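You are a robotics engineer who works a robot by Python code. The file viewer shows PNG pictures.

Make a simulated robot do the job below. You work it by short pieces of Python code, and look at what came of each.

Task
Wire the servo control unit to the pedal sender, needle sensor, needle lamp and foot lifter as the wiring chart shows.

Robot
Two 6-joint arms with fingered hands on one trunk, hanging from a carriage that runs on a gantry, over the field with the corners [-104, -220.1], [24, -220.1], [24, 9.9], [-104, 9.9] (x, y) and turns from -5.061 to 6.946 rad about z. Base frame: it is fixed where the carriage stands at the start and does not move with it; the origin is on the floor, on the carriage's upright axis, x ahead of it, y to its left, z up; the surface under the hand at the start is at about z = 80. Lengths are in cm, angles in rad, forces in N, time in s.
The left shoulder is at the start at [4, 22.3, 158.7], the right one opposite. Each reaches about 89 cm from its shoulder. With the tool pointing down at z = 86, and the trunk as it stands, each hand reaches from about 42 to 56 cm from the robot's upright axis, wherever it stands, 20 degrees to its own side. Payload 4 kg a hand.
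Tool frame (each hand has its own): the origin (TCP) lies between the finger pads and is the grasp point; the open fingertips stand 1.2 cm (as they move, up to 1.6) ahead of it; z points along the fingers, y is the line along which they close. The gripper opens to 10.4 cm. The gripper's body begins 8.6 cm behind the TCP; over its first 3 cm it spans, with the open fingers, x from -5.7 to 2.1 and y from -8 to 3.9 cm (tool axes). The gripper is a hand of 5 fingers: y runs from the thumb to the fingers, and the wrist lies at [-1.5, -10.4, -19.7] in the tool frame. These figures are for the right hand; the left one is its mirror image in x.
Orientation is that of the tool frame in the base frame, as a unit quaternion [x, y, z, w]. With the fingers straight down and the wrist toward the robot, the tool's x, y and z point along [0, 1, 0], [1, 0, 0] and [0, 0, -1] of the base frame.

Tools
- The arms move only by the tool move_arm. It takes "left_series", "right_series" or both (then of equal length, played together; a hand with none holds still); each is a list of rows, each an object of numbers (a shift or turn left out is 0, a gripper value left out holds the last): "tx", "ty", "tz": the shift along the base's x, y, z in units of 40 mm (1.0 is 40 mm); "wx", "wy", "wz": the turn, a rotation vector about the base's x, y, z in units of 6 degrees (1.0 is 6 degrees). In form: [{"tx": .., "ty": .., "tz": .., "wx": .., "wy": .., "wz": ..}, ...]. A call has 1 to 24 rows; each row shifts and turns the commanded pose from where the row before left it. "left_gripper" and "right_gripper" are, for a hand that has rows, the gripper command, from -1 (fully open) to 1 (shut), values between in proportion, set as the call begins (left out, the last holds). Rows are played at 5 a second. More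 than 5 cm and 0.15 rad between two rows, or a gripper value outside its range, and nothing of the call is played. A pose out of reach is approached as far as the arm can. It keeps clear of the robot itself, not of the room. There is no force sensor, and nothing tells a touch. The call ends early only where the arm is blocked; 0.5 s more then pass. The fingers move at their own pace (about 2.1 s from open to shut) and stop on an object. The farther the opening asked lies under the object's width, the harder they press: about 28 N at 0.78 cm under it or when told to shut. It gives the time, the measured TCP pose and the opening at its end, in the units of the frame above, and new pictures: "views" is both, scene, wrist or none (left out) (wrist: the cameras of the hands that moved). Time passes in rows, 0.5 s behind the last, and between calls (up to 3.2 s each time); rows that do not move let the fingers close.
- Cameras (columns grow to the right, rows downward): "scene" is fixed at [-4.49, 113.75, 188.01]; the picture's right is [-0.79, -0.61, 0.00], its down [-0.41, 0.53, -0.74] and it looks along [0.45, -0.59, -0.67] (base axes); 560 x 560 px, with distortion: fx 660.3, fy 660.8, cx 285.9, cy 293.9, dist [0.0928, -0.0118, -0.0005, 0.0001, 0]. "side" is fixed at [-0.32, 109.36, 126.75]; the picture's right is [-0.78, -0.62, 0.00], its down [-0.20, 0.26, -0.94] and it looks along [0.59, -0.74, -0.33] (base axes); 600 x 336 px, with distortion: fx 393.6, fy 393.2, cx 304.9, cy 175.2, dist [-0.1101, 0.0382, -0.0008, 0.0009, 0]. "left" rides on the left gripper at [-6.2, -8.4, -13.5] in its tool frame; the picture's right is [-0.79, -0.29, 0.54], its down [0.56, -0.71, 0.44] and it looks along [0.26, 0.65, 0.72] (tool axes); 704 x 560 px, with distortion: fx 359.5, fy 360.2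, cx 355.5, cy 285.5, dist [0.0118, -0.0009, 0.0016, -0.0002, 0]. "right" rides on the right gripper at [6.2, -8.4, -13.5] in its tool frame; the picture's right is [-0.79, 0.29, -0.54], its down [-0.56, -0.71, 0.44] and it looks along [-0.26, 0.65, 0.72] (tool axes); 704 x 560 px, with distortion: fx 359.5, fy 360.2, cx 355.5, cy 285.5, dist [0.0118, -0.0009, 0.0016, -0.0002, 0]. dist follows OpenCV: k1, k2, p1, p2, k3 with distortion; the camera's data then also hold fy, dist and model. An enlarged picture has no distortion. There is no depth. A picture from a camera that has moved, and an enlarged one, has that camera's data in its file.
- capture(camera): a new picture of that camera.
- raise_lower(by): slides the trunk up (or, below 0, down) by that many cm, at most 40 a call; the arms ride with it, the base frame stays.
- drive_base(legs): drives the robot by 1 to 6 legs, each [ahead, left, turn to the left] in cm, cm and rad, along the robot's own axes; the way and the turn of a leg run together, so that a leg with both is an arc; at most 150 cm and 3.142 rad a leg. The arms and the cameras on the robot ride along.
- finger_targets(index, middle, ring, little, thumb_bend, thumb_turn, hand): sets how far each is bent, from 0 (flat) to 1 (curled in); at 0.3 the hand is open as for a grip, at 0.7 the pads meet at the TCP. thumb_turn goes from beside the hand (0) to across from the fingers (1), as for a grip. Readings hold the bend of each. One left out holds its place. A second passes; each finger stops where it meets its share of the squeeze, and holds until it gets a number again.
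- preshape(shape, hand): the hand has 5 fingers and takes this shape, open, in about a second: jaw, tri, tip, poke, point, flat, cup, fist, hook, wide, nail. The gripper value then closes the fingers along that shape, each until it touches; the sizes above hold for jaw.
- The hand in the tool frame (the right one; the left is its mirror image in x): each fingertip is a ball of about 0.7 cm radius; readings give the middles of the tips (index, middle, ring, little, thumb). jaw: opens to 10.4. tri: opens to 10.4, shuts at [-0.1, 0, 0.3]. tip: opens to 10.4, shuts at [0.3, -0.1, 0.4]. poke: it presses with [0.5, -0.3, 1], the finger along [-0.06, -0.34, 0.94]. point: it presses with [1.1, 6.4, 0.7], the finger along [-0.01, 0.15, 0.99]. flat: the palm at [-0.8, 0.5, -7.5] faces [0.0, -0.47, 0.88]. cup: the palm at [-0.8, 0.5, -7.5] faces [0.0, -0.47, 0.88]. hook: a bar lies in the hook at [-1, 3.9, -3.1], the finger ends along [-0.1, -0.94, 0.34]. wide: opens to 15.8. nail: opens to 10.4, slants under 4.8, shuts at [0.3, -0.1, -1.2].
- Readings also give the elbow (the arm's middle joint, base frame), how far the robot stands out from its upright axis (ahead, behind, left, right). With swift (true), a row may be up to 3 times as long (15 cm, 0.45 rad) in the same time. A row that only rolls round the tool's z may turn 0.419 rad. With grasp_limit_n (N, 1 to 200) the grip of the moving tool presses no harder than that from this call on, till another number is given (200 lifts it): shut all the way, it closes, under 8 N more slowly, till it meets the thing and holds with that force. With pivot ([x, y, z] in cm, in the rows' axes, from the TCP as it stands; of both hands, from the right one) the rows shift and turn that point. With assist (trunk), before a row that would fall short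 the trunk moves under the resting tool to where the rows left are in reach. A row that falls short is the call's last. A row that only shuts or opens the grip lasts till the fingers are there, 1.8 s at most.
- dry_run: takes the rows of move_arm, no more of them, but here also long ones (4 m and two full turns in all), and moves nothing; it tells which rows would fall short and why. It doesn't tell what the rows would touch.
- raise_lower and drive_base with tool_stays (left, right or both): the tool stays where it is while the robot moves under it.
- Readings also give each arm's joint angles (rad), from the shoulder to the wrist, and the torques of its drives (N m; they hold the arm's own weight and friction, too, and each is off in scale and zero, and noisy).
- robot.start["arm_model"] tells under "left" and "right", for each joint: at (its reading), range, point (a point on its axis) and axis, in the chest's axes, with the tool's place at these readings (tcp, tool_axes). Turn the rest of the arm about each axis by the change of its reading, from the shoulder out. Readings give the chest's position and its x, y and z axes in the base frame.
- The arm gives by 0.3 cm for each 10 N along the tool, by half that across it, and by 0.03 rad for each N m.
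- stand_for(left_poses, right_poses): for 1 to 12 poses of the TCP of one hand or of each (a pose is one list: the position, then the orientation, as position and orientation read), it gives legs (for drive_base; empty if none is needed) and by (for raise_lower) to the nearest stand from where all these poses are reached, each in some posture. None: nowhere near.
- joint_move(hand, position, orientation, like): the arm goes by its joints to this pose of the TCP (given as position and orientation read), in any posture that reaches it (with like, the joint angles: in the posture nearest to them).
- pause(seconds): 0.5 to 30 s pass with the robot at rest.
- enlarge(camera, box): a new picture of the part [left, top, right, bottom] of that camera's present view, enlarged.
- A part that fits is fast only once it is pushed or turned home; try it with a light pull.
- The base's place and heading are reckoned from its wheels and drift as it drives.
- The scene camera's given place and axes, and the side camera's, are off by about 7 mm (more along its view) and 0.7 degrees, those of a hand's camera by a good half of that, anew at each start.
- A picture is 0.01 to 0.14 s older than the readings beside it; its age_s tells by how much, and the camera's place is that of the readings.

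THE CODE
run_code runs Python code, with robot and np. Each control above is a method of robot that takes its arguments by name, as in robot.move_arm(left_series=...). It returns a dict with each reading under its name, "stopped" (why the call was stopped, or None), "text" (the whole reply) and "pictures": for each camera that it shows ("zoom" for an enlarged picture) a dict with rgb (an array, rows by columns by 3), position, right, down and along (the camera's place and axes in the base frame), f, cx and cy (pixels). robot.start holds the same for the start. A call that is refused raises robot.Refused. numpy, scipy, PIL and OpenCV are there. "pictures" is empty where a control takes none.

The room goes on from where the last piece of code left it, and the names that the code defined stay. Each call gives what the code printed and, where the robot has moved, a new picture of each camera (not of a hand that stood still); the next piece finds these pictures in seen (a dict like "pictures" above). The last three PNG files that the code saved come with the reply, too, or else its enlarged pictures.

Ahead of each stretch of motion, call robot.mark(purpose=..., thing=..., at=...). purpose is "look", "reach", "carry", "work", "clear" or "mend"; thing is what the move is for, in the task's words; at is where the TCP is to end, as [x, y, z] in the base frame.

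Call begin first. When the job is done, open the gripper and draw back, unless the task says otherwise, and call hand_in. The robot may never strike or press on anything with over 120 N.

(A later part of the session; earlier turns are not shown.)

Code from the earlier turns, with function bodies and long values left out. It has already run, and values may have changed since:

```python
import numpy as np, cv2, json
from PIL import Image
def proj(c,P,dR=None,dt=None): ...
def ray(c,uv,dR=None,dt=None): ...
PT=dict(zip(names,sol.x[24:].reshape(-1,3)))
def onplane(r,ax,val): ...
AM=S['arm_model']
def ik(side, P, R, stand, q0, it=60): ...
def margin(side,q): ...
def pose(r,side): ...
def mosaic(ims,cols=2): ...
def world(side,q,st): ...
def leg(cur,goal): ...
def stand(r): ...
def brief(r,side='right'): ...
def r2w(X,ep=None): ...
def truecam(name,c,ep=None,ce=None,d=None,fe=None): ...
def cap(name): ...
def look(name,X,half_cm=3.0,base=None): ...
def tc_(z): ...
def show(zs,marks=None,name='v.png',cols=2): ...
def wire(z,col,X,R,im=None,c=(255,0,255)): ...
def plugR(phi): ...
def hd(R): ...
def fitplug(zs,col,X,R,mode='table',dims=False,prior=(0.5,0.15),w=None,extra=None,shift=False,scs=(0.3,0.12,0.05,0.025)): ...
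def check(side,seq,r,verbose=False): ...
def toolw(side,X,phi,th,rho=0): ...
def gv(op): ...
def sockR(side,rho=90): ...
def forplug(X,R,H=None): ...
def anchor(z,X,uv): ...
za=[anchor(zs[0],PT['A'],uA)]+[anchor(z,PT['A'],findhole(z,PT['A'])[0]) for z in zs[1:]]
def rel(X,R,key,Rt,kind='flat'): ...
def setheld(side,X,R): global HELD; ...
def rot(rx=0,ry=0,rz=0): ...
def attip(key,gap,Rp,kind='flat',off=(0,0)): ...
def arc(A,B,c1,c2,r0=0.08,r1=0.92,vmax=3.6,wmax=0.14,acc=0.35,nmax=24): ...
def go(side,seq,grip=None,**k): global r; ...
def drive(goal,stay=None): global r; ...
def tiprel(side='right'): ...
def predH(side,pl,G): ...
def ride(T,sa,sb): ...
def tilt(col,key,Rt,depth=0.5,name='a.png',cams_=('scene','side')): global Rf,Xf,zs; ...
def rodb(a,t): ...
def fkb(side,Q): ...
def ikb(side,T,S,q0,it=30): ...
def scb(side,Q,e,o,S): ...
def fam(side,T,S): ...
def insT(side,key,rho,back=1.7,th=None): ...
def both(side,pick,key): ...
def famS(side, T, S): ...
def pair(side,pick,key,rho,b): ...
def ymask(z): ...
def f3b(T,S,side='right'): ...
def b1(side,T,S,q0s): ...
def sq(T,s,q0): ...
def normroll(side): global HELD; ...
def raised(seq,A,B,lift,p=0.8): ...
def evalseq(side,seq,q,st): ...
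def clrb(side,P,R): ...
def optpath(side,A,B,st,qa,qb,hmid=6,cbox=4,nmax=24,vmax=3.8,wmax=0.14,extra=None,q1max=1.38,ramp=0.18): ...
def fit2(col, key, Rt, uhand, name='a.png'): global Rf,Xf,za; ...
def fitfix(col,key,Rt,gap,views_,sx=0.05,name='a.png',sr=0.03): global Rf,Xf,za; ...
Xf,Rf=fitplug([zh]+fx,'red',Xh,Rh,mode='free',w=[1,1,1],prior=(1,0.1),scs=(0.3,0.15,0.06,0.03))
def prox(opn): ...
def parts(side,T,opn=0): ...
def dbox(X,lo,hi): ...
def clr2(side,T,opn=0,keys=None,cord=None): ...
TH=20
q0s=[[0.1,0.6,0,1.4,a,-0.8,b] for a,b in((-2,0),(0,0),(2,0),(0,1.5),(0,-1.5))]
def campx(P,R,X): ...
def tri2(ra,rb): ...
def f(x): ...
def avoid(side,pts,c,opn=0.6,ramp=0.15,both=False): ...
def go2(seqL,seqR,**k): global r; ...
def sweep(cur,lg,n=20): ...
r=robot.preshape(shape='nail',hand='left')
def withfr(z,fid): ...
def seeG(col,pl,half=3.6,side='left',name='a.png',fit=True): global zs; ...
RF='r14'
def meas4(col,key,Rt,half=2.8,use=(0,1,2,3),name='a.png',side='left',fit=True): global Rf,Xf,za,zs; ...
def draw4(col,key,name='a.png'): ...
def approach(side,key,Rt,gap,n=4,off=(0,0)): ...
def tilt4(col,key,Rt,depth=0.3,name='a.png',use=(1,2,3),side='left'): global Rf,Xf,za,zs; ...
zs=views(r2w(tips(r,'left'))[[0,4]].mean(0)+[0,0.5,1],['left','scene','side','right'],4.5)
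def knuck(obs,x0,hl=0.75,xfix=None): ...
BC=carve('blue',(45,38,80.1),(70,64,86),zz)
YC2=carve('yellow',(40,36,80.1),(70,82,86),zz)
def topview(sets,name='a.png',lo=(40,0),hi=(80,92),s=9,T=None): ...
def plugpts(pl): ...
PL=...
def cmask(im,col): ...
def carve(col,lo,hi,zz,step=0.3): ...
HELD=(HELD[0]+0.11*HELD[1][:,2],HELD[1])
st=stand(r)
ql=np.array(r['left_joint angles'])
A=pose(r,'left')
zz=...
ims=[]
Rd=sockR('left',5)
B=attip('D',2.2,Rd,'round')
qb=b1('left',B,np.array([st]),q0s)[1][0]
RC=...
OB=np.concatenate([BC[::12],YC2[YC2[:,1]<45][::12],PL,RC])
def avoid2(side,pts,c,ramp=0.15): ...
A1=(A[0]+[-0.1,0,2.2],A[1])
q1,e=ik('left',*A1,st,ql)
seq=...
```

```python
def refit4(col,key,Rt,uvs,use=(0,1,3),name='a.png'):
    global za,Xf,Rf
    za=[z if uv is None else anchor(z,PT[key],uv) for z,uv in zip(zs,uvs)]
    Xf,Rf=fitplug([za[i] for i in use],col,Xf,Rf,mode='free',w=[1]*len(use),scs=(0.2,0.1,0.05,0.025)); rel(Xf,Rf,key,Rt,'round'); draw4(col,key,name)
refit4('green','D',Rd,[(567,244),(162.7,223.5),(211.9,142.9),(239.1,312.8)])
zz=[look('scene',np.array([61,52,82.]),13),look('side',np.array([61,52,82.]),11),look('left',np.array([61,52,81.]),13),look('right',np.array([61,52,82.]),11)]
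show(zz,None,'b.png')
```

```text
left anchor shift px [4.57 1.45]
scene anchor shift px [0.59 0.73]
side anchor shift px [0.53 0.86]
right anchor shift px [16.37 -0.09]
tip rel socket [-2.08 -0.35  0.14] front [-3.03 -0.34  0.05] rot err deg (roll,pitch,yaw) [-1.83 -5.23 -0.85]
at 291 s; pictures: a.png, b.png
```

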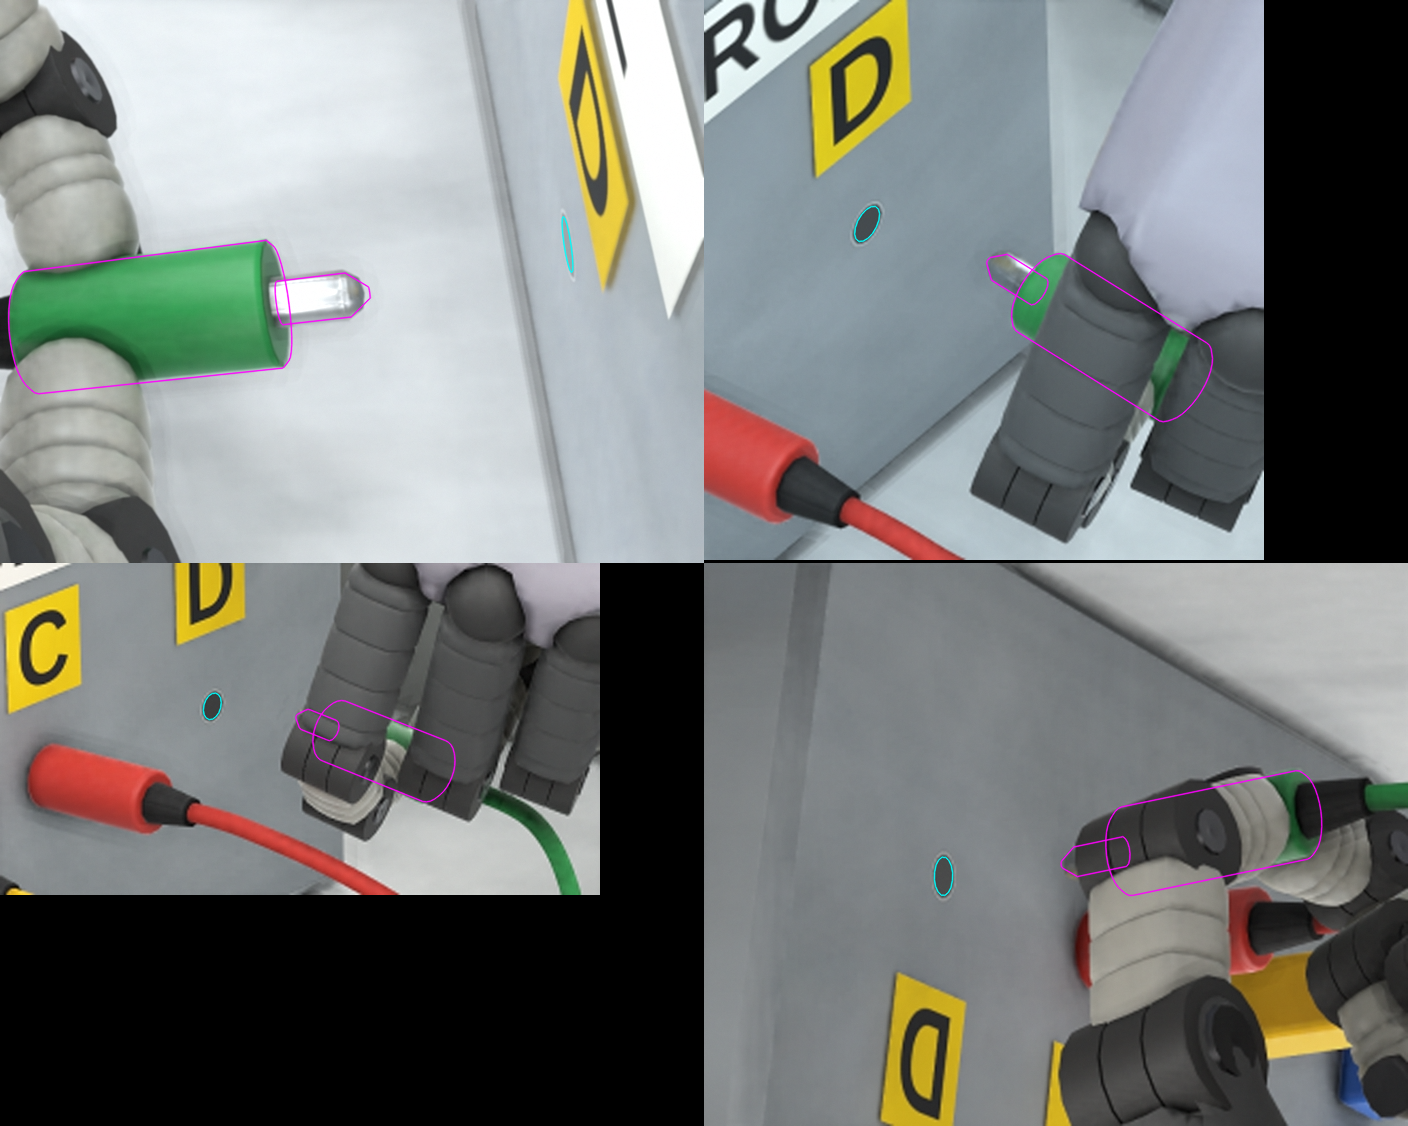

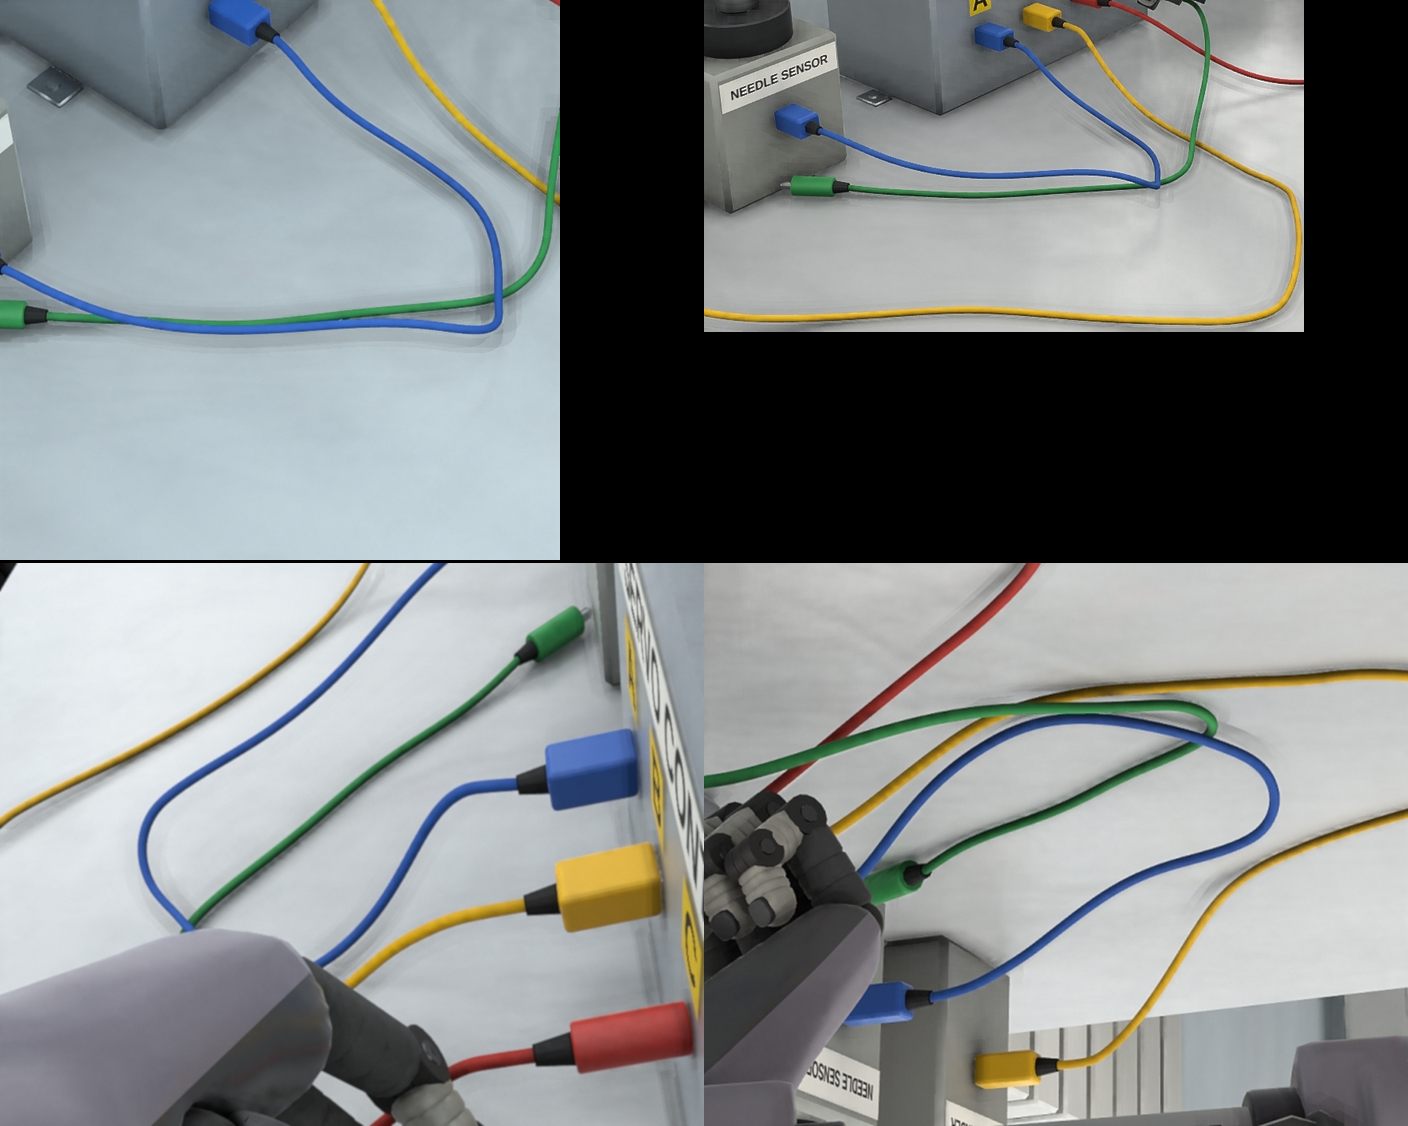

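```python
setheld('left',Xf,Rf); normroll('left')
zz=[look('scene',np.array([60,40,82.]),28),look('side',np.array([60,40,82.]),20),look('left',np.array([60,52,81.]),16)]
BC=carve('blue',(45,38,80.1),(70,64,86),zz[:2]); YC2=carve('yellow',(36,36,80.1),(70,82,86),zz[:2]); GC=carve('green',(45,20,80.1),(73,66,86),zz[:2]); RC2=carve('red',(38,-10,80.1),(70,34,86),zz[:2])
topview([(BC,(60,120,255)),(YC2,(255,210,0)),(GC,(0,200,60)),(RC2,(255,40,40))],lo=(30,-20),hi=(80,80),s=11); show(zz,None,'b.png')
S=np.array([(x,y,h,132) for x in np.arange(-8,24.1,4) for y in np.arange(-31,9.1,4) for h in np.arange(-1.0,0.61,0.15)])
q0b=[[0.5,0.2,0,1.1,-0.5,-1.4,2.2],[0.1,0.6,0,1.4,0,-0.8,1.5],[0.3,0.8,0,1.4,0.8,-1.0,2.5]]
res={'lamp':b1('left',insT('left','lamp',-3,2.2),S,q0b),'D':b1('left',insT('left','D',5,2.2),S,q0b)}
for hh in (40,55,70,85,100):
    res[hh]=b1('left',toolw('left',(48,32,80.9),hh,20),S,q0b)
    s=np.min([res[k][0] for k in('lamp','D',hh)],0); i=s.argmax(); j=res[hh][0].argmax(); s2=np.minimum(res['D'][0],res[hh][0]); k=s2.argmax()
    print(hh,'all',S[i],s[i].round(2),res[hh][1][i],'| with D',S[k],s2[k].round(2),'| alone',S[j],res[hh][0][j].round(2))
print(AM['left']['range'])
```

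```text
40 all [ 16.   -31.     0.05 132.  ] 0.36 [ 0.02  0.53  0.    1.37 -0.06 -1.65  2.53] | with D [ 24.   -31.     0.35 132.  ] 0.43 | alone [ 16.   -31.     0.35 132.  ] 0.51
55 all [ 12.   -31.     0.05 132.  ] 0.27 [ 0.3   0.45  0.    1.06 -0.12 -1.71  2.66] | with D [ 20.   -31.     0.35 132.  ] 0.33 | alone [ 20.  -31.    0.5 132. ] 0.44
70 all [ 16.  -31.    0.2 132. ] 0.22 [ 0.48  0.31  0.    0.87 -0.23 -1.76  2.78] | with D [ 24.  -31.    0.5 132. ] 0.32 | alone [ 24.  -31.    0.5 132. ] 0.33
85 all [ 24.   -31.     0.35 132.  ] 0.09 [ 0.49  0.25  0.    0.89 -0.24 -1.85  2.92] | with D [ 24.  -31.    0.5 132. ] 0.1 | alone [ 24.  -31.    0.5 132. ] 0.1
100 all [ -4.     9.    -0.85 132.  ] 0.31 [-0.37  1.02  0.    1.54  1.47 -1.65 -1.82] | with D [ -4.     5.    -0.85 132.  ] 0.36 | alone [  0.     9.    -0.85 132.  ] 0.5
[[-1.15192, 2.96706], [-0.40143, 2.56563], [0.0, 0.0], [0.03491, 2.51327], [-2.86234, 2.86234], [-2.00713, 2.00713], [-3.00197, 3.00197]]
at 291 s; pictures: a.png, b.png
```

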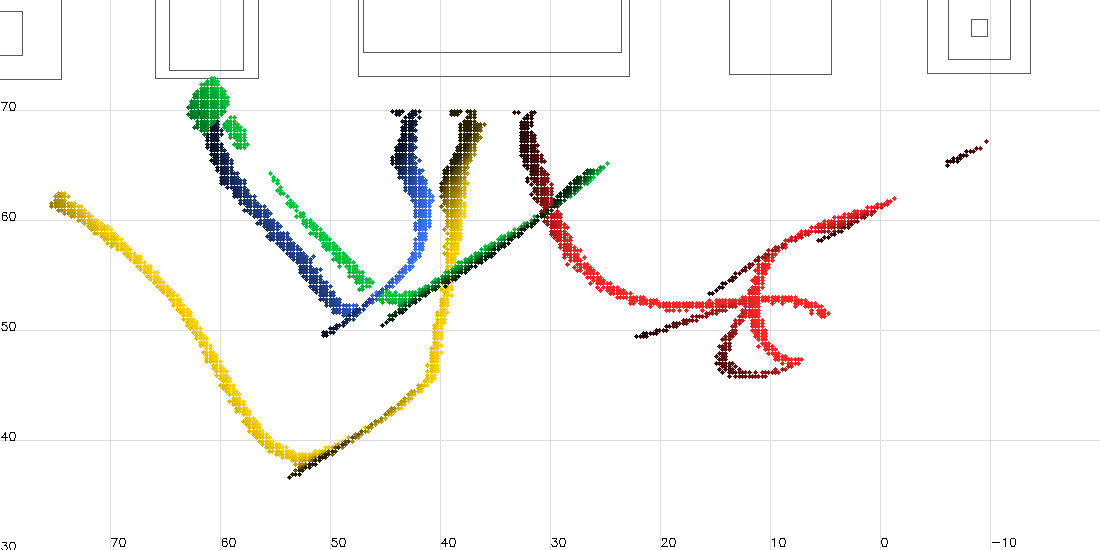

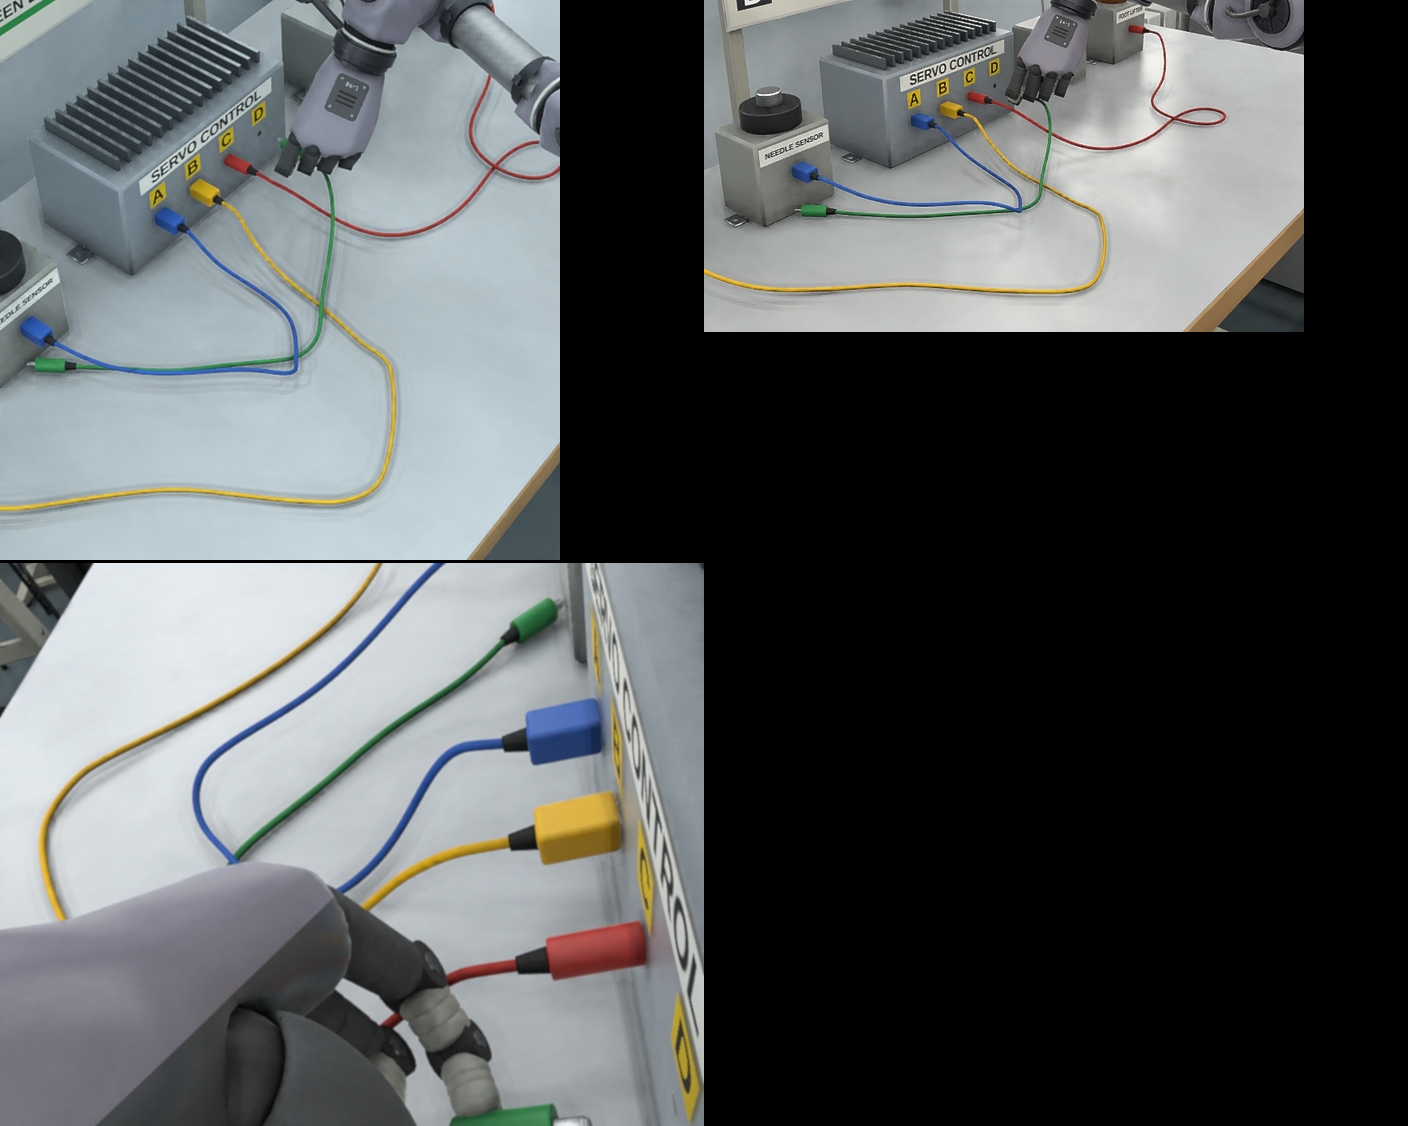

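```python
S=np.array([(x,y,h,z) for x in np.arange(8,23.1,3) for y in np.arange(-49,-24,3) for h in np.arange(-0.1,0.86,0.1) for z in (132,)])
res={'lamp':b1('left',insT('left','lamp',-3,2.2),S,q0b[:2]),'D':b1('left',insT('left','D',5,2.2),S,q0b[:2])}
for hh in (45,60,75,85):
    res[hh]=b1('left',toolw('left',(48,32,80.9),hh,20),S,q0b[:2])
    s=np.min([res[k][0] for k in('lamp','D',hh)],0)
    for i in np.argsort(-s)[:2]: print(hh,S[i],s[i].round(2),[float(res[k][0][i].round(2)) for k in res],res[hh][1][i])
# follow-the-leader drag
C0=np.array([(65.8,26.8),(61,30),(56,37),(53,42),(53.5,45.5),(60,52),(68.5,58.5),(71.5,61.5)]); L=np.r_[0,np.cumsum(np.linalg.norm(np.diff(C0,axis=0),axis=1))]; print('len',L[-2:])
def drag(path):
    s=np.linspace(0,L[-1],14); C=np.c_[np.interp(s,L,C0[:,0]),np.interp(s,L,C0[:,1])]; l=L[-1]/13
    for a,b in zip(path,path[1:]):
        for p in np.linspace(a,b,60):
            C[0]=p
            for i in range(1,14):
                d=C[i]-C[i-1]; n=np.linalg.norm(d)
                if n>l: C[i]=C[i-1]+d*l/n
    d=C[-1]-C[-2]; return C[-1].round(1),np.degrees(np.arctan2(d[1],d[0])).round(0),(C[0]+(C[-1]-C[0])/np.linalg.norm(C[-1]-C[0])*L[-1]).round(1),np.degrees(np.arctan2(*(C[-1]-C[0])[::-1])).round(0)
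for path in ([(65.8,26.8),(27,-10)],[(65.8,26.8),(24,26),(27,-10)],[(65.8,26.8),(32,22),(34,-10)],[(65.8,26.8),(40,20),(42,-10)]): print(path,drag(np.array(path,float)))
```

```text
45 [ 23.  -40.    0.1 132. ] 0.47 [0.53, 0.61, 0.47] [-0.01  0.69  0.    1.24  0.1  -1.52  2.53]
45 [ 23.  -43.    0.1 132. ] 0.45 [0.6, 0.45, 0.52] [ 0.06  0.7   0.    1.1   0.11 -1.44  2.48]
60 [ 23.  -40.    0.2 132. ] 0.41 [0.42, 0.44, 0.51, 0.41] [ 0.32  0.52  0.    0.95 -0.09 -1.59  2.58]
60 [ 23.  -43.    0.1 132. ] 0.39 [0.6, 0.45, 0.52, 0.39] [ 0.23  0.66  0.    0.92  0.08 -1.54  2.61]
75 [ 23.  -37.    0.3 132. ] 0.26 [0.26, 0.41, 0.48, 0.39, 0.26] [ 0.54  0.36  0.    0.74 -0.22 -1.67  2.75]
75 [ 23.  -43.    0.1 132. ] 0.25 [0.6, 0.45, 0.52, 0.39, 0.25] [ 0.44  0.63  0.    0.64  0.05 -1.57  2.75]
85 [ 23. -43.   0. 132.] 0.12 [0.54, 0.6, 0.37, 0.27, 0.17, 0.12] [ 0.41  0.73  0.    0.55  0.22 -1.59  2.89]
85 [ 23.  -37.    0.3 132. ] 0.11 [0.26, 0.41, 0.48, 0.39, 0.26, 0.11] [ 0.67  0.35  0.    0.52 -0.2  -1.65  2.89]
len [43.63 47.87]
[(65.8, 26.8), (27, -10)] (array([56., 27.]), np.float64(76.0), array([56.5, 27.7]), np.float64(52.0))
[(65.8, 26.8), (24, 26), (27, -10)] (array([44.2, 29.4]), np.float64(32.0), array([46.1, 33.9]), np.float64(66.0))
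[(65.8, 26.8), (32, 22), (34, -10)] (array([51. , 31.5]), np.float64(52.0), array([52.1, 34.3]), np.float64(68.0))
[(65.8, 26.8), (40, 20), (42, -10)] (array([54.6, 34.7]), np.float64(70.0), array([55. , 36.1]), np.float64(74.0))
at 291 s; pictures: none, as the robot has not moved
```

```python
st=stand(r); ql=np.array(r['left_joint angles']); A=pose(r,'left'); S3=(4.,-37.,0.15,st[3]); S4=(22.5,-41.,0.15,st[3])
for X,hh in (((39,18,86.3),-55),((39,18,86.3),-40),((42,17,86.3),-45),((42,20,86.3),-45),((40,20,86.3),-60)):
    B=forplug(X,plugR(hh)@rot(-5,0,0)); q,e=ik('left',*B,st,[0,0.2,0,2,0,-1.4,1.5]); E=ride(B,st,S3)
    print(X,hh,q,round(e,2),round(margin('left',q),2),'E',(E[0]+E[1]@HELD[0]).round(1),'elbow',world('left',q,st)[2][3])
```

```text
(39, 18, 86.3) -55 [-0.46 -0.4   0.    2.16 -0.88 -1.16  1.11] 8.32 0.0 E [ 31.9 -11.9  86.3] elbow [ -1.45  19.79 102.17]
(39, 18, 86.3) -40 [-0.43 -0.4   0.    2.1  -1.06 -1.22  1.39] 11.24 0.0 E [ 31.9 -11.9  86.3] elbow [ -0.54  19.46 101.81]
(42, 17, 86.3) -45 [-0.34 -0.4   0.    2.05 -0.98 -1.27  1.34] 8.24 0.0 E [ 35.  -11.4  86.3] elbow [  1.96  18.57 101.02]
(42, 20, 86.3) -45 [-0.36 -0.4   0.    2.1  -0.88 -1.33  1.34] 3.65 0.0 E [33.6 -8.7 86.3] elbow [  1.32  18.8  101.2 ]
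(40, 20, 86.3) -60 [-0.46 -0.4   0.    2.19 -0.73 -1.23  1.06] 2.63 0.0 E [31.8 -9.7 86.3] elbow [ -1.26  19.71 102.09]
at 291 s; pictures: none, as the robot has not moved
```

```python
S3=(4.,-43.,0.05,st[3])
for X,hh in (((44,27,86.3),-45),((44,29,86.3),-45),((42,29,86.3),-45),((42,29,86.3),-60),((44,31,86.3),-40),((46,27,86.3),-45)):
    B=forplug(X,plugR(hh)@rot(-5,0,0)); q,e=ik('left',*B,st,[0,0.2,0,2,0,-1.4,1.5]); E=ride(B,st,S3)
    print(X,hh,q,round(e,2),round(margin('left',q),2),'E',(E[0]+E[1]@HELD[0]).round(1),'elbow',world('left',q,st)[2][3])
```

```text
(44, 27, 86.3) -45 [-0.37 -0.15  0.    2.16 -0.6  -1.49  1.44] 0.01 0.25 E [ 35.5 -10.6  86.3] elbow [ 3.25 26.9  99.02]
(44, 29, 86.3) -45 [-0.39 -0.06  0.    2.18 -0.52 -1.52  1.48] 0.01 0.33 E [34.7 -8.8 86.3] elbow [ 3.37 30.25 98.98]
(42, 29, 86.3) -45 [-0.45 -0.1   0.    2.22 -0.55 -1.48  1.47] 0.01 0.3 E [32.9 -9.5 86.3] elbow [ 1.15 29.59 99.74]
(42, 29, 86.3) -60 [-0.51  0.03  0.    2.26 -0.38 -1.4   1.31] 0.01 0.25 E [32.9 -9.5 86.3] elbow [  0.89  34.29 100.33]
(44, 31, 86.3) -40 [-0.4   0.01  0.    2.18 -0.49 -1.57  1.6 ] 0.01 0.33 E [33.9 -6.9 86.3] elbow [ 3.76 32.4  99.03]
(46, 27, 86.3) -45 [-0.31 -0.11  0.    2.12 -0.57 -1.52  1.45] 0.01 0.29 E [37.3 -9.8 86.3] elbow [ 5.44 27.56 98.37]
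at 291 s; pictures: none, as the robot has not moved
```

```python
B=forplug((43,28.5,86.3),plugR(-48)@rot(-5,0,0))
seq=arc(A,B,(-7,-2.5,2.2),(7,-1,0.8),vmax=2.6,wmax=0.1,acc=0.3); print(len(seq))
RC=RC2[(RC2[:,0]>56)&(RC2[:,1]>26)][::8]
cs_=[clr2('left',T,0,['C'],RC) for T in seq]; print([c['cord'][0] for c in cs_],[c['table'][0] for c in cs_])
assert check('left',seq,r)>0.2 and min(c['cord'][0] for c in cs_)>0.3
robot.mark(purpose='mend',thing='green lead, to draw its free plug out from under the blue lead',at=B[0].round(1).tolist())
go('left',seq)
zz=[look('scene',np.array([56,45,82.]),20),look('side',np.array([56,45,82.]),16)]; show(zz,None,'b.png')
```

```text
15
[1.06, 1.96, 2.44, 2.93, 3.53, 4.05, 4.92, 5.57, 6.52, 7.74, 9.33, 10.94, 12.41, 13.63, 14.43] [4.9, 5.23, 5.56, 5.86, 6.08, 6.21, 6.28, 6.31, 6.31, 6.26, 6.16, 6.03, 5.89, 5.76, 5.66]
check: margin 0.25 max dq 0.12 lowest elbow/wrist 97.4 end q [-0.43 -0.08  0.    2.21 -0.53 -1.48  1.43]
t 294.8 stop None pos [41.4, 30.3, 85.51] quat [0.235, 0.962, -0.1, 0.096] open 0.58 q [-0.429, -0.068, 0.0, 2.215, -0.513, -1.482, 1.436] base [2.24, 8.78, -0.341] chest [2.58, 8.94, 131.87]
  err [-0.07  0.17  0.31] [-0.26 -0.45  0.15] tips [-0.71, 0.84, -1.15] [0.04, -1.2, -1.31]
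at 295 s; pictures: scene, left, side, b.png
```

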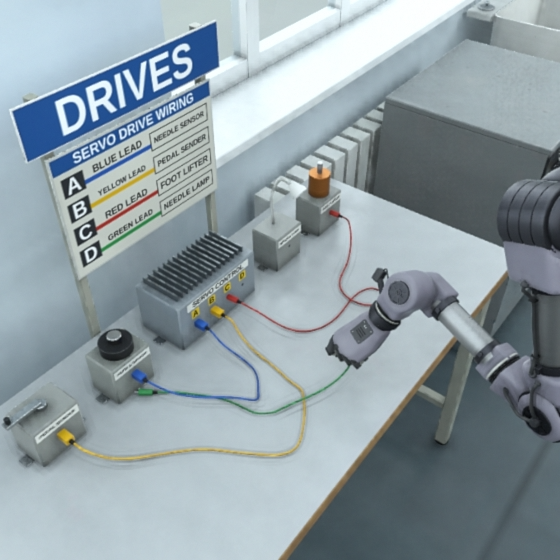

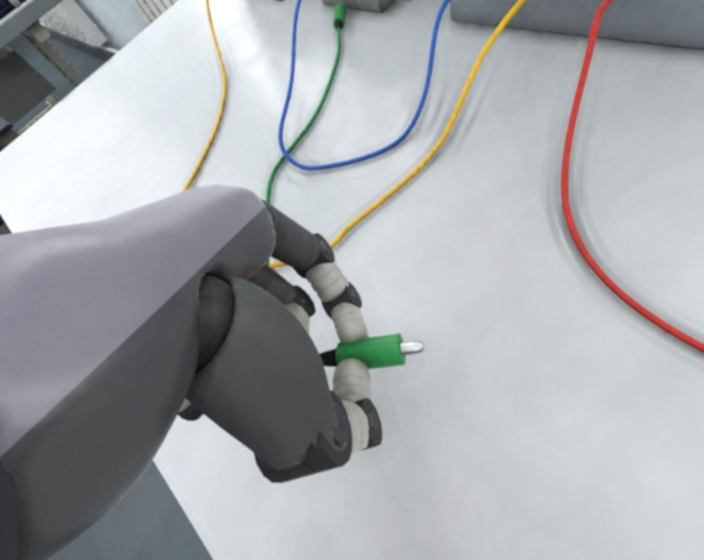

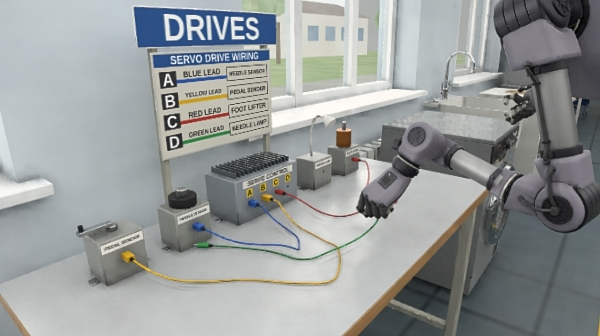

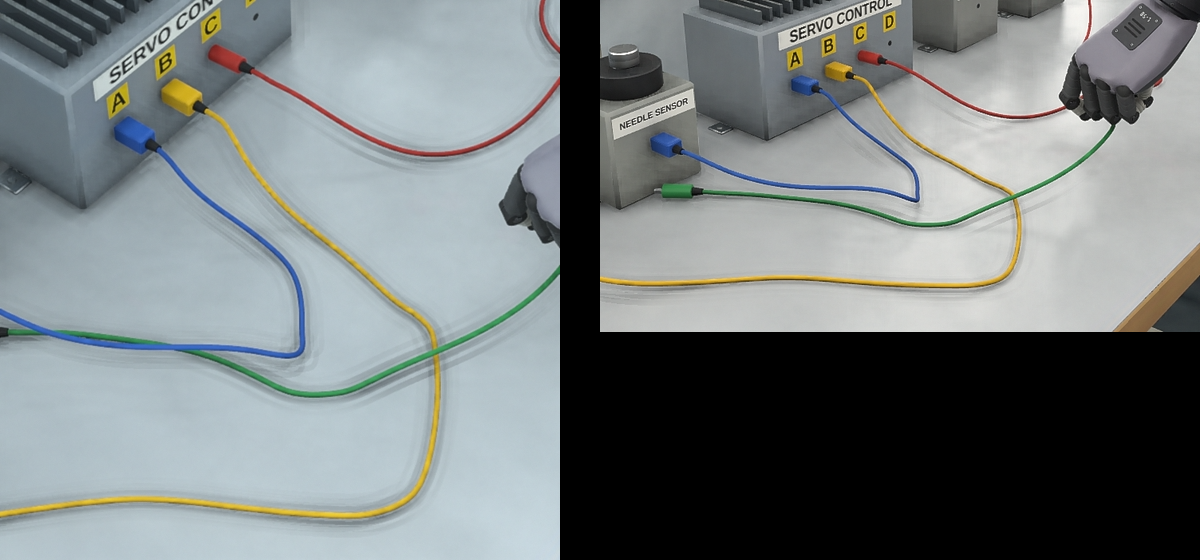

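```python
st=stand(r); cur=r['robot x, y, heading']; lg=leg(cur,S3[:3]); print(lg)
for s_ in sweep(cur,lg)[3::4]:
    o=[]
    for side in('left','right'):
        T=ride(pose(r,side),st,s_); d,b=clrb(side,T[0][None],T[1][None]); o+=[T[0].round(0).tolist(),d.round(1),b.round(1)]
    print(np.round(s_,1),*o)
E=ride(pose(r,'left'),st,S3)
robot.mark(purpose='mend',thing='green lead, to draw its free plug out from under the blue lead',at=E[0].round(1).tolist())
drive(S3[:3]); brief(r,'left')
zz=[look('scene',np.array([54,35,82.]),20),look('side',np.array([54,35,82.]),16)]; show(zz,None,'b.png')
```

```text
[9.30801766008348, -51.303874938197986, 0.391]
[  1.   -1.6  -0.3 131.9] [38.0, 23.0, 86.0] [6.] [29.3] [32.0, -50.0, 105.0] [20.] [56.8]
[  0.5 -12.   -0.2 131.9] [36.0, 15.0, 86.0] [6.] [30.6] [35.0, -57.0, 105.0] [20.] [60.]
[  0.9 -22.4  -0.1 131.9] [34.0, 7.0, 86.0] [6.] [32.9] [39.0, -65.0, 105.0] [20.] [63.6]
[  2.  -32.8  -0.  131.9] [32.0, -0.0, 86.0] [6.] [36.1] [43.0, -72.0, 105.0] [20.] [67.6]
[  4.  -43.    0.1 131.9] [32.0, -8.0, 86.0] [6.] [38.9] [48.0, -79.0, 105.0] [20.] [71.8]
t 298.0 stop None pos [48.22, -78.88, 104.73] quat [-0.665, 0.254, 0.054, 0.7] open 2.72 q [0.028, 1.194, 0.0, 1.663, 2.176, -1.52, 2.22] base [3.8, -42.3, 0.048] chest [4.23, -42.43, 131.91]
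t 298.0 stop None pos [32.2, -7.89, 85.49] quat [0.048, 0.99, -0.08, 0.109] open 0.58 q [-0.426, -0.07, 0.0, 2.213, -0.518, -1.485, 1.431] base [3.8, -42.3, 0.048] chest [4.23, -42.43, 131.91]
at 298 s; pictures: scene, right, left, side, b.png
```

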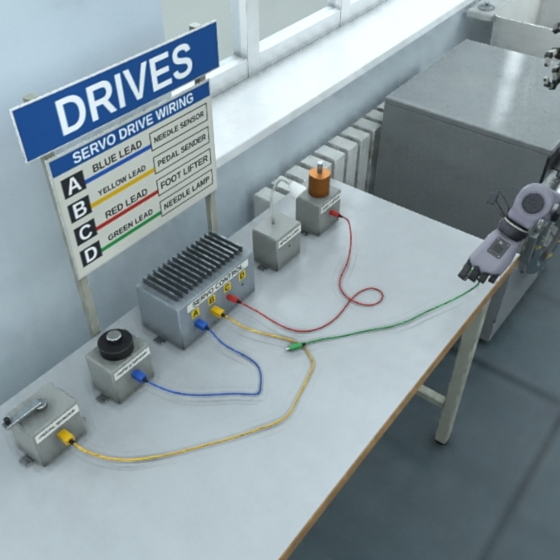

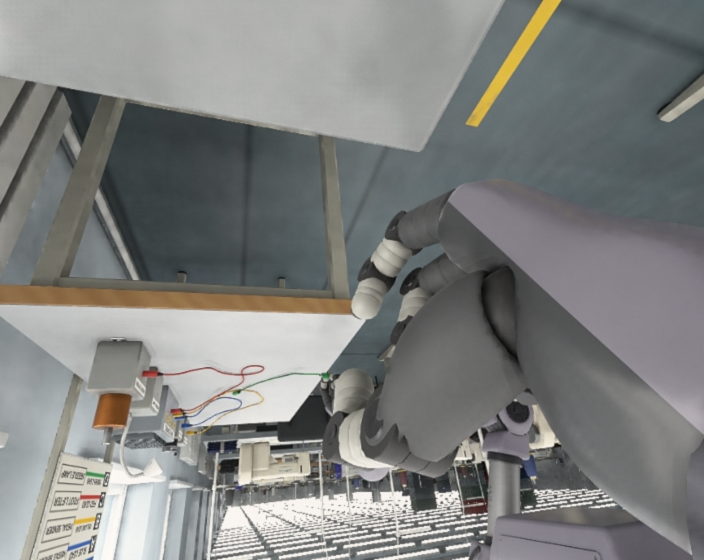

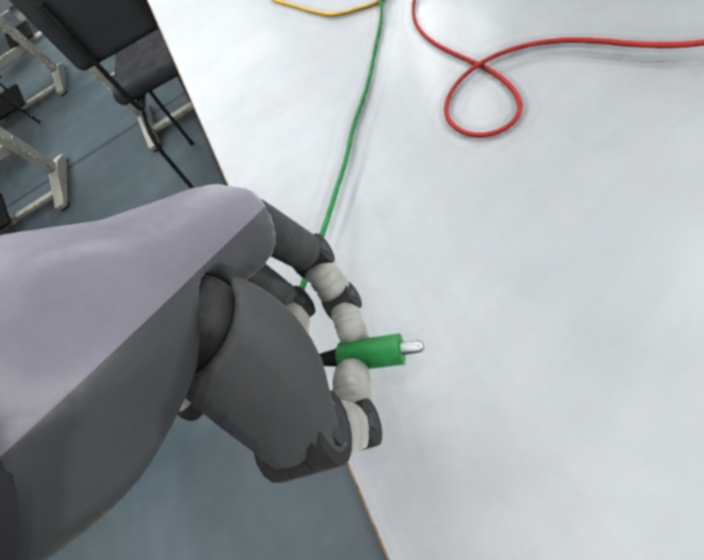

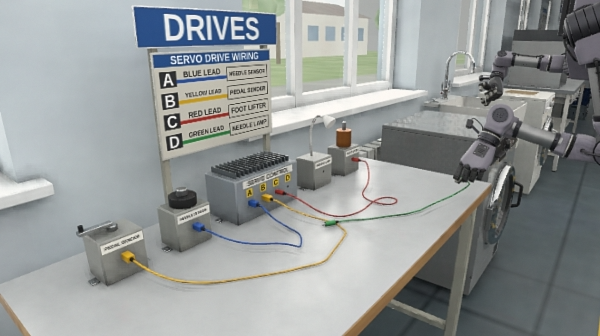

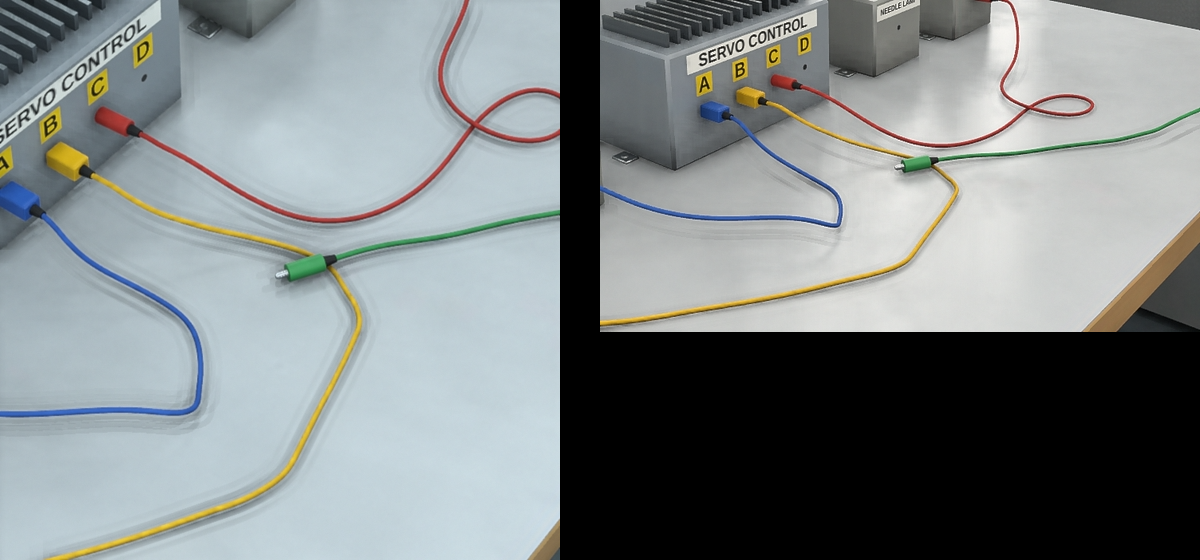

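```python
c=truecam('scene',cap('scene')); Xg=onplane(ray(c,(295,347)),2,80.9); print(Xg)
zz=[look('scene',Xg,5),look('side',Xg,4),look('right',Xg,5)]; show(zz,None,'b.png')
g1=fitplug(zz[:2],'green',Xg+1.4*plugR(66)[:,0],plugR(66),mode='free',w=[1,1],prior=(1,0.3)); print(g1[0],hd(g1[1]),g1[1][2])
Image.fromarray(mosaic([wire(z,'green',*g1) for z in zz],2)).save('a.png')
```

```text
[53.96 32.19 80.9 ]
[54.8  33.11 80.67] 62.574515218025205 [ 0.05 -0.39  0.92]
at 298 s; pictures: b.png, a.png
```

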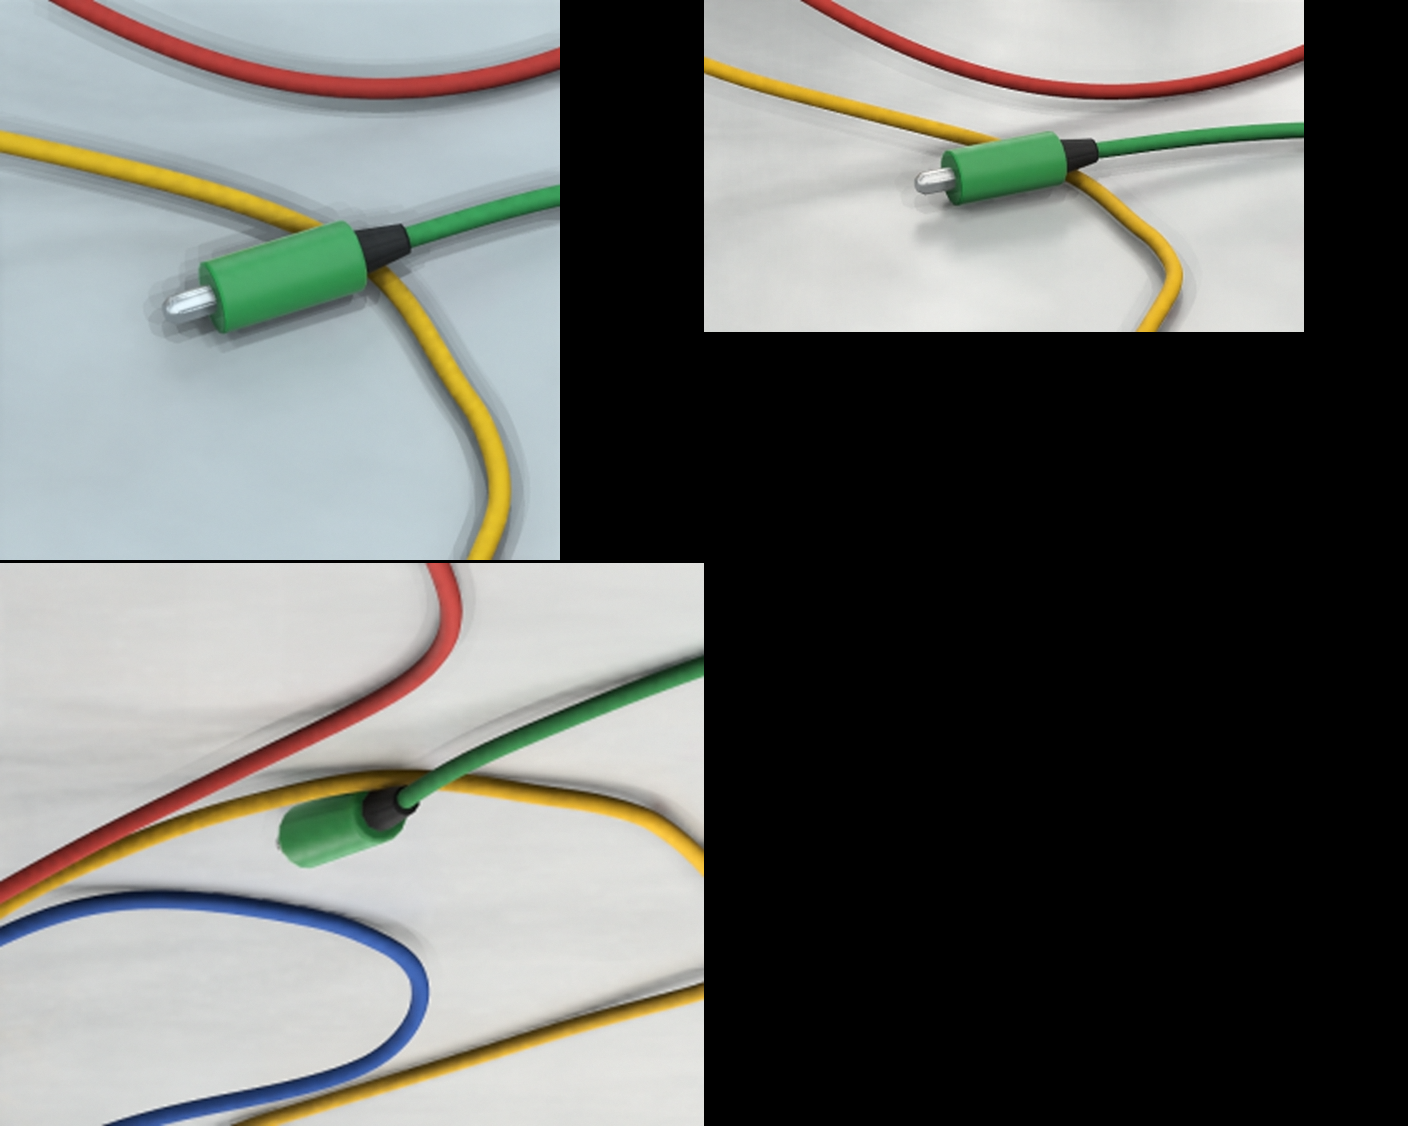

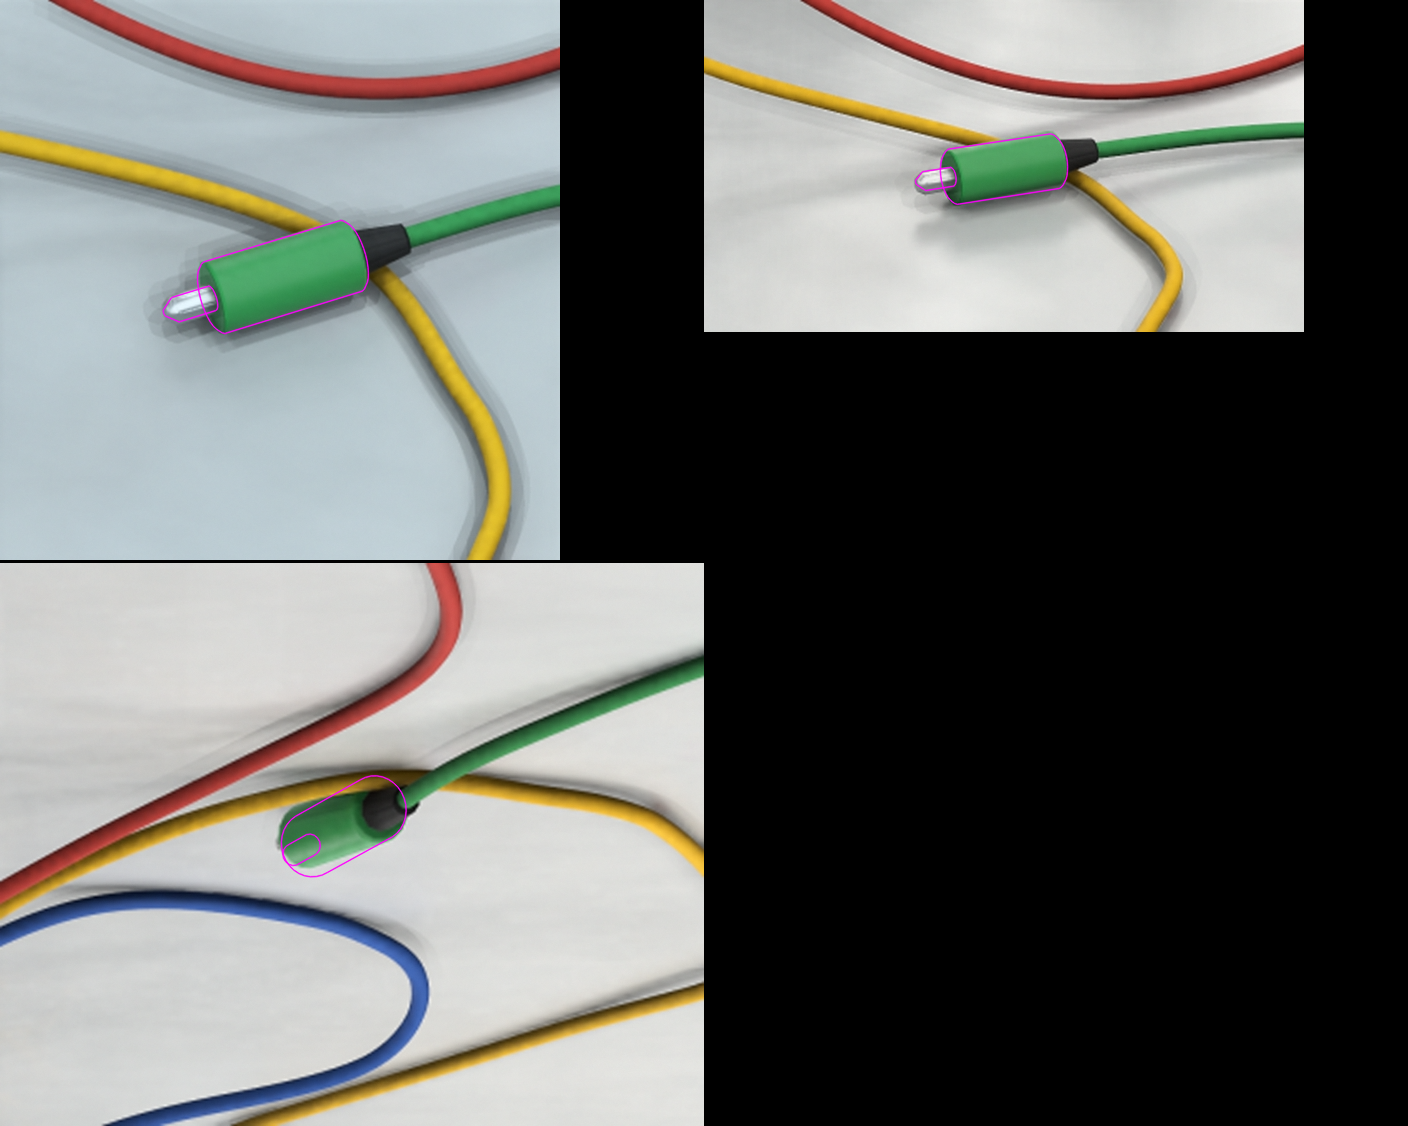

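```python
st=stand(r); S4=(22.5,-40.,0.15,st[3]); Sx=np.array([S4])
for k,T in (('lamp',attip('lamp',-0.95,sockR('left',-5),'round')),('lamp pre',attip('lamp',2.2,sockR('left',-5),'round')),('D',attip('D',-0.95,sockR('left',5),'round')),('g1',toolw('left',g1[0]-2.2*g1[1][:,0]+[0,0,.25],63,TH)),('g1b',toolw('left',g1[0]+[1,3,.25],75,TH))):
    s,q=b1('left',T,Sx,q0b[:2]); print(k,s,q,world('left',q[0],S4)[2][3])
cur=r['robot x, y, heading']; lg=leg(cur,S4[:3]); print(lg)
for s_ in sweep(cur,lg)[3::4]:
    o=[]
    for side in('left','right'):
        T=ride(pose(r,side),st,s_); d,b=clrb(side,T[0][None],T[1][None]); o+=[T[0].round(0).tolist(),d.round(1),b.round(1)]
    print(np.round(s_,1),*o)
X,rad=parts('right',ride(pose(r,'right'),st,S4)); print('right hand extent',(X-rad[:,None]).min(0),(X+rad[:,None]).max(0))
# window sill and wall, from the right camera and the fixed ones
print('sill edge',tri2(ray(truecam('scene',cap('scene')),(400,72)),ray(truecam('side',cap('side')),(385,116))))
```

```text
lamp [0.45] [[ 0.38  0.05  0.    1.21 -0.66 -1.47  1.87]] [ 38.18 -13.38 101.08]
lamp pre [0.46] [[ 0.28  0.06  0.    1.35 -0.64 -1.51  1.84]] [ 35.1  -13.34  99.76]
D [0.36] [[ 0.67  0.39  0.    0.71 -0.2  -1.21  1.69]] [ 42.92  -1.01 108.8 ]
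g1 [0.31] [[ 0.53  0.47  0.    0.66 -0.17 -1.53  2.63]] [ 38.7    0.83 107.01]
g1b [-1.] [[0. 0. 0. 0. 0. 0. 0.]] [ 26.12 -16.9   97.5 ]
[18.843931488279377, 0.44065166729790084, 0.102]
[  7.6 -42.    0.1 131.9] [35.0, -7.0, 85.0] [6.] [35.6] [52.0, -78.0, 105.0] [20.] [69.]
[ 11.3 -41.6   0.1 131.9] [38.0, -6.0, 85.0] [6.] [32.6] [57.0, -76.0, 105.0] [20.] [66.5]
[ 15.  -41.1   0.1 131.9] [41.0, -5.0, 85.0] [6.] [29.7] [61.0, -75.0, 105.0] [20.] [64.2]
[ 18.8 -40.6   0.1 131.9] [44.0, -4.0, 85.0] [6.] [26.7] [66.0, -73.0, 105.0] [20.] [62.]
[ 22.5 -40.    0.1 131.9] [47.0, -3.0, 85.0] [6.] [23.7] [70.0, -72.0, 105.0] [20.] [60.1]
right hand extent [ 62.35 -96.78 100.01] [ 78.89 -72.23 120.34]
sill edge [101.33 -90.88  86.65]
at 298 s; pictures: none, as the robot has not moved
```

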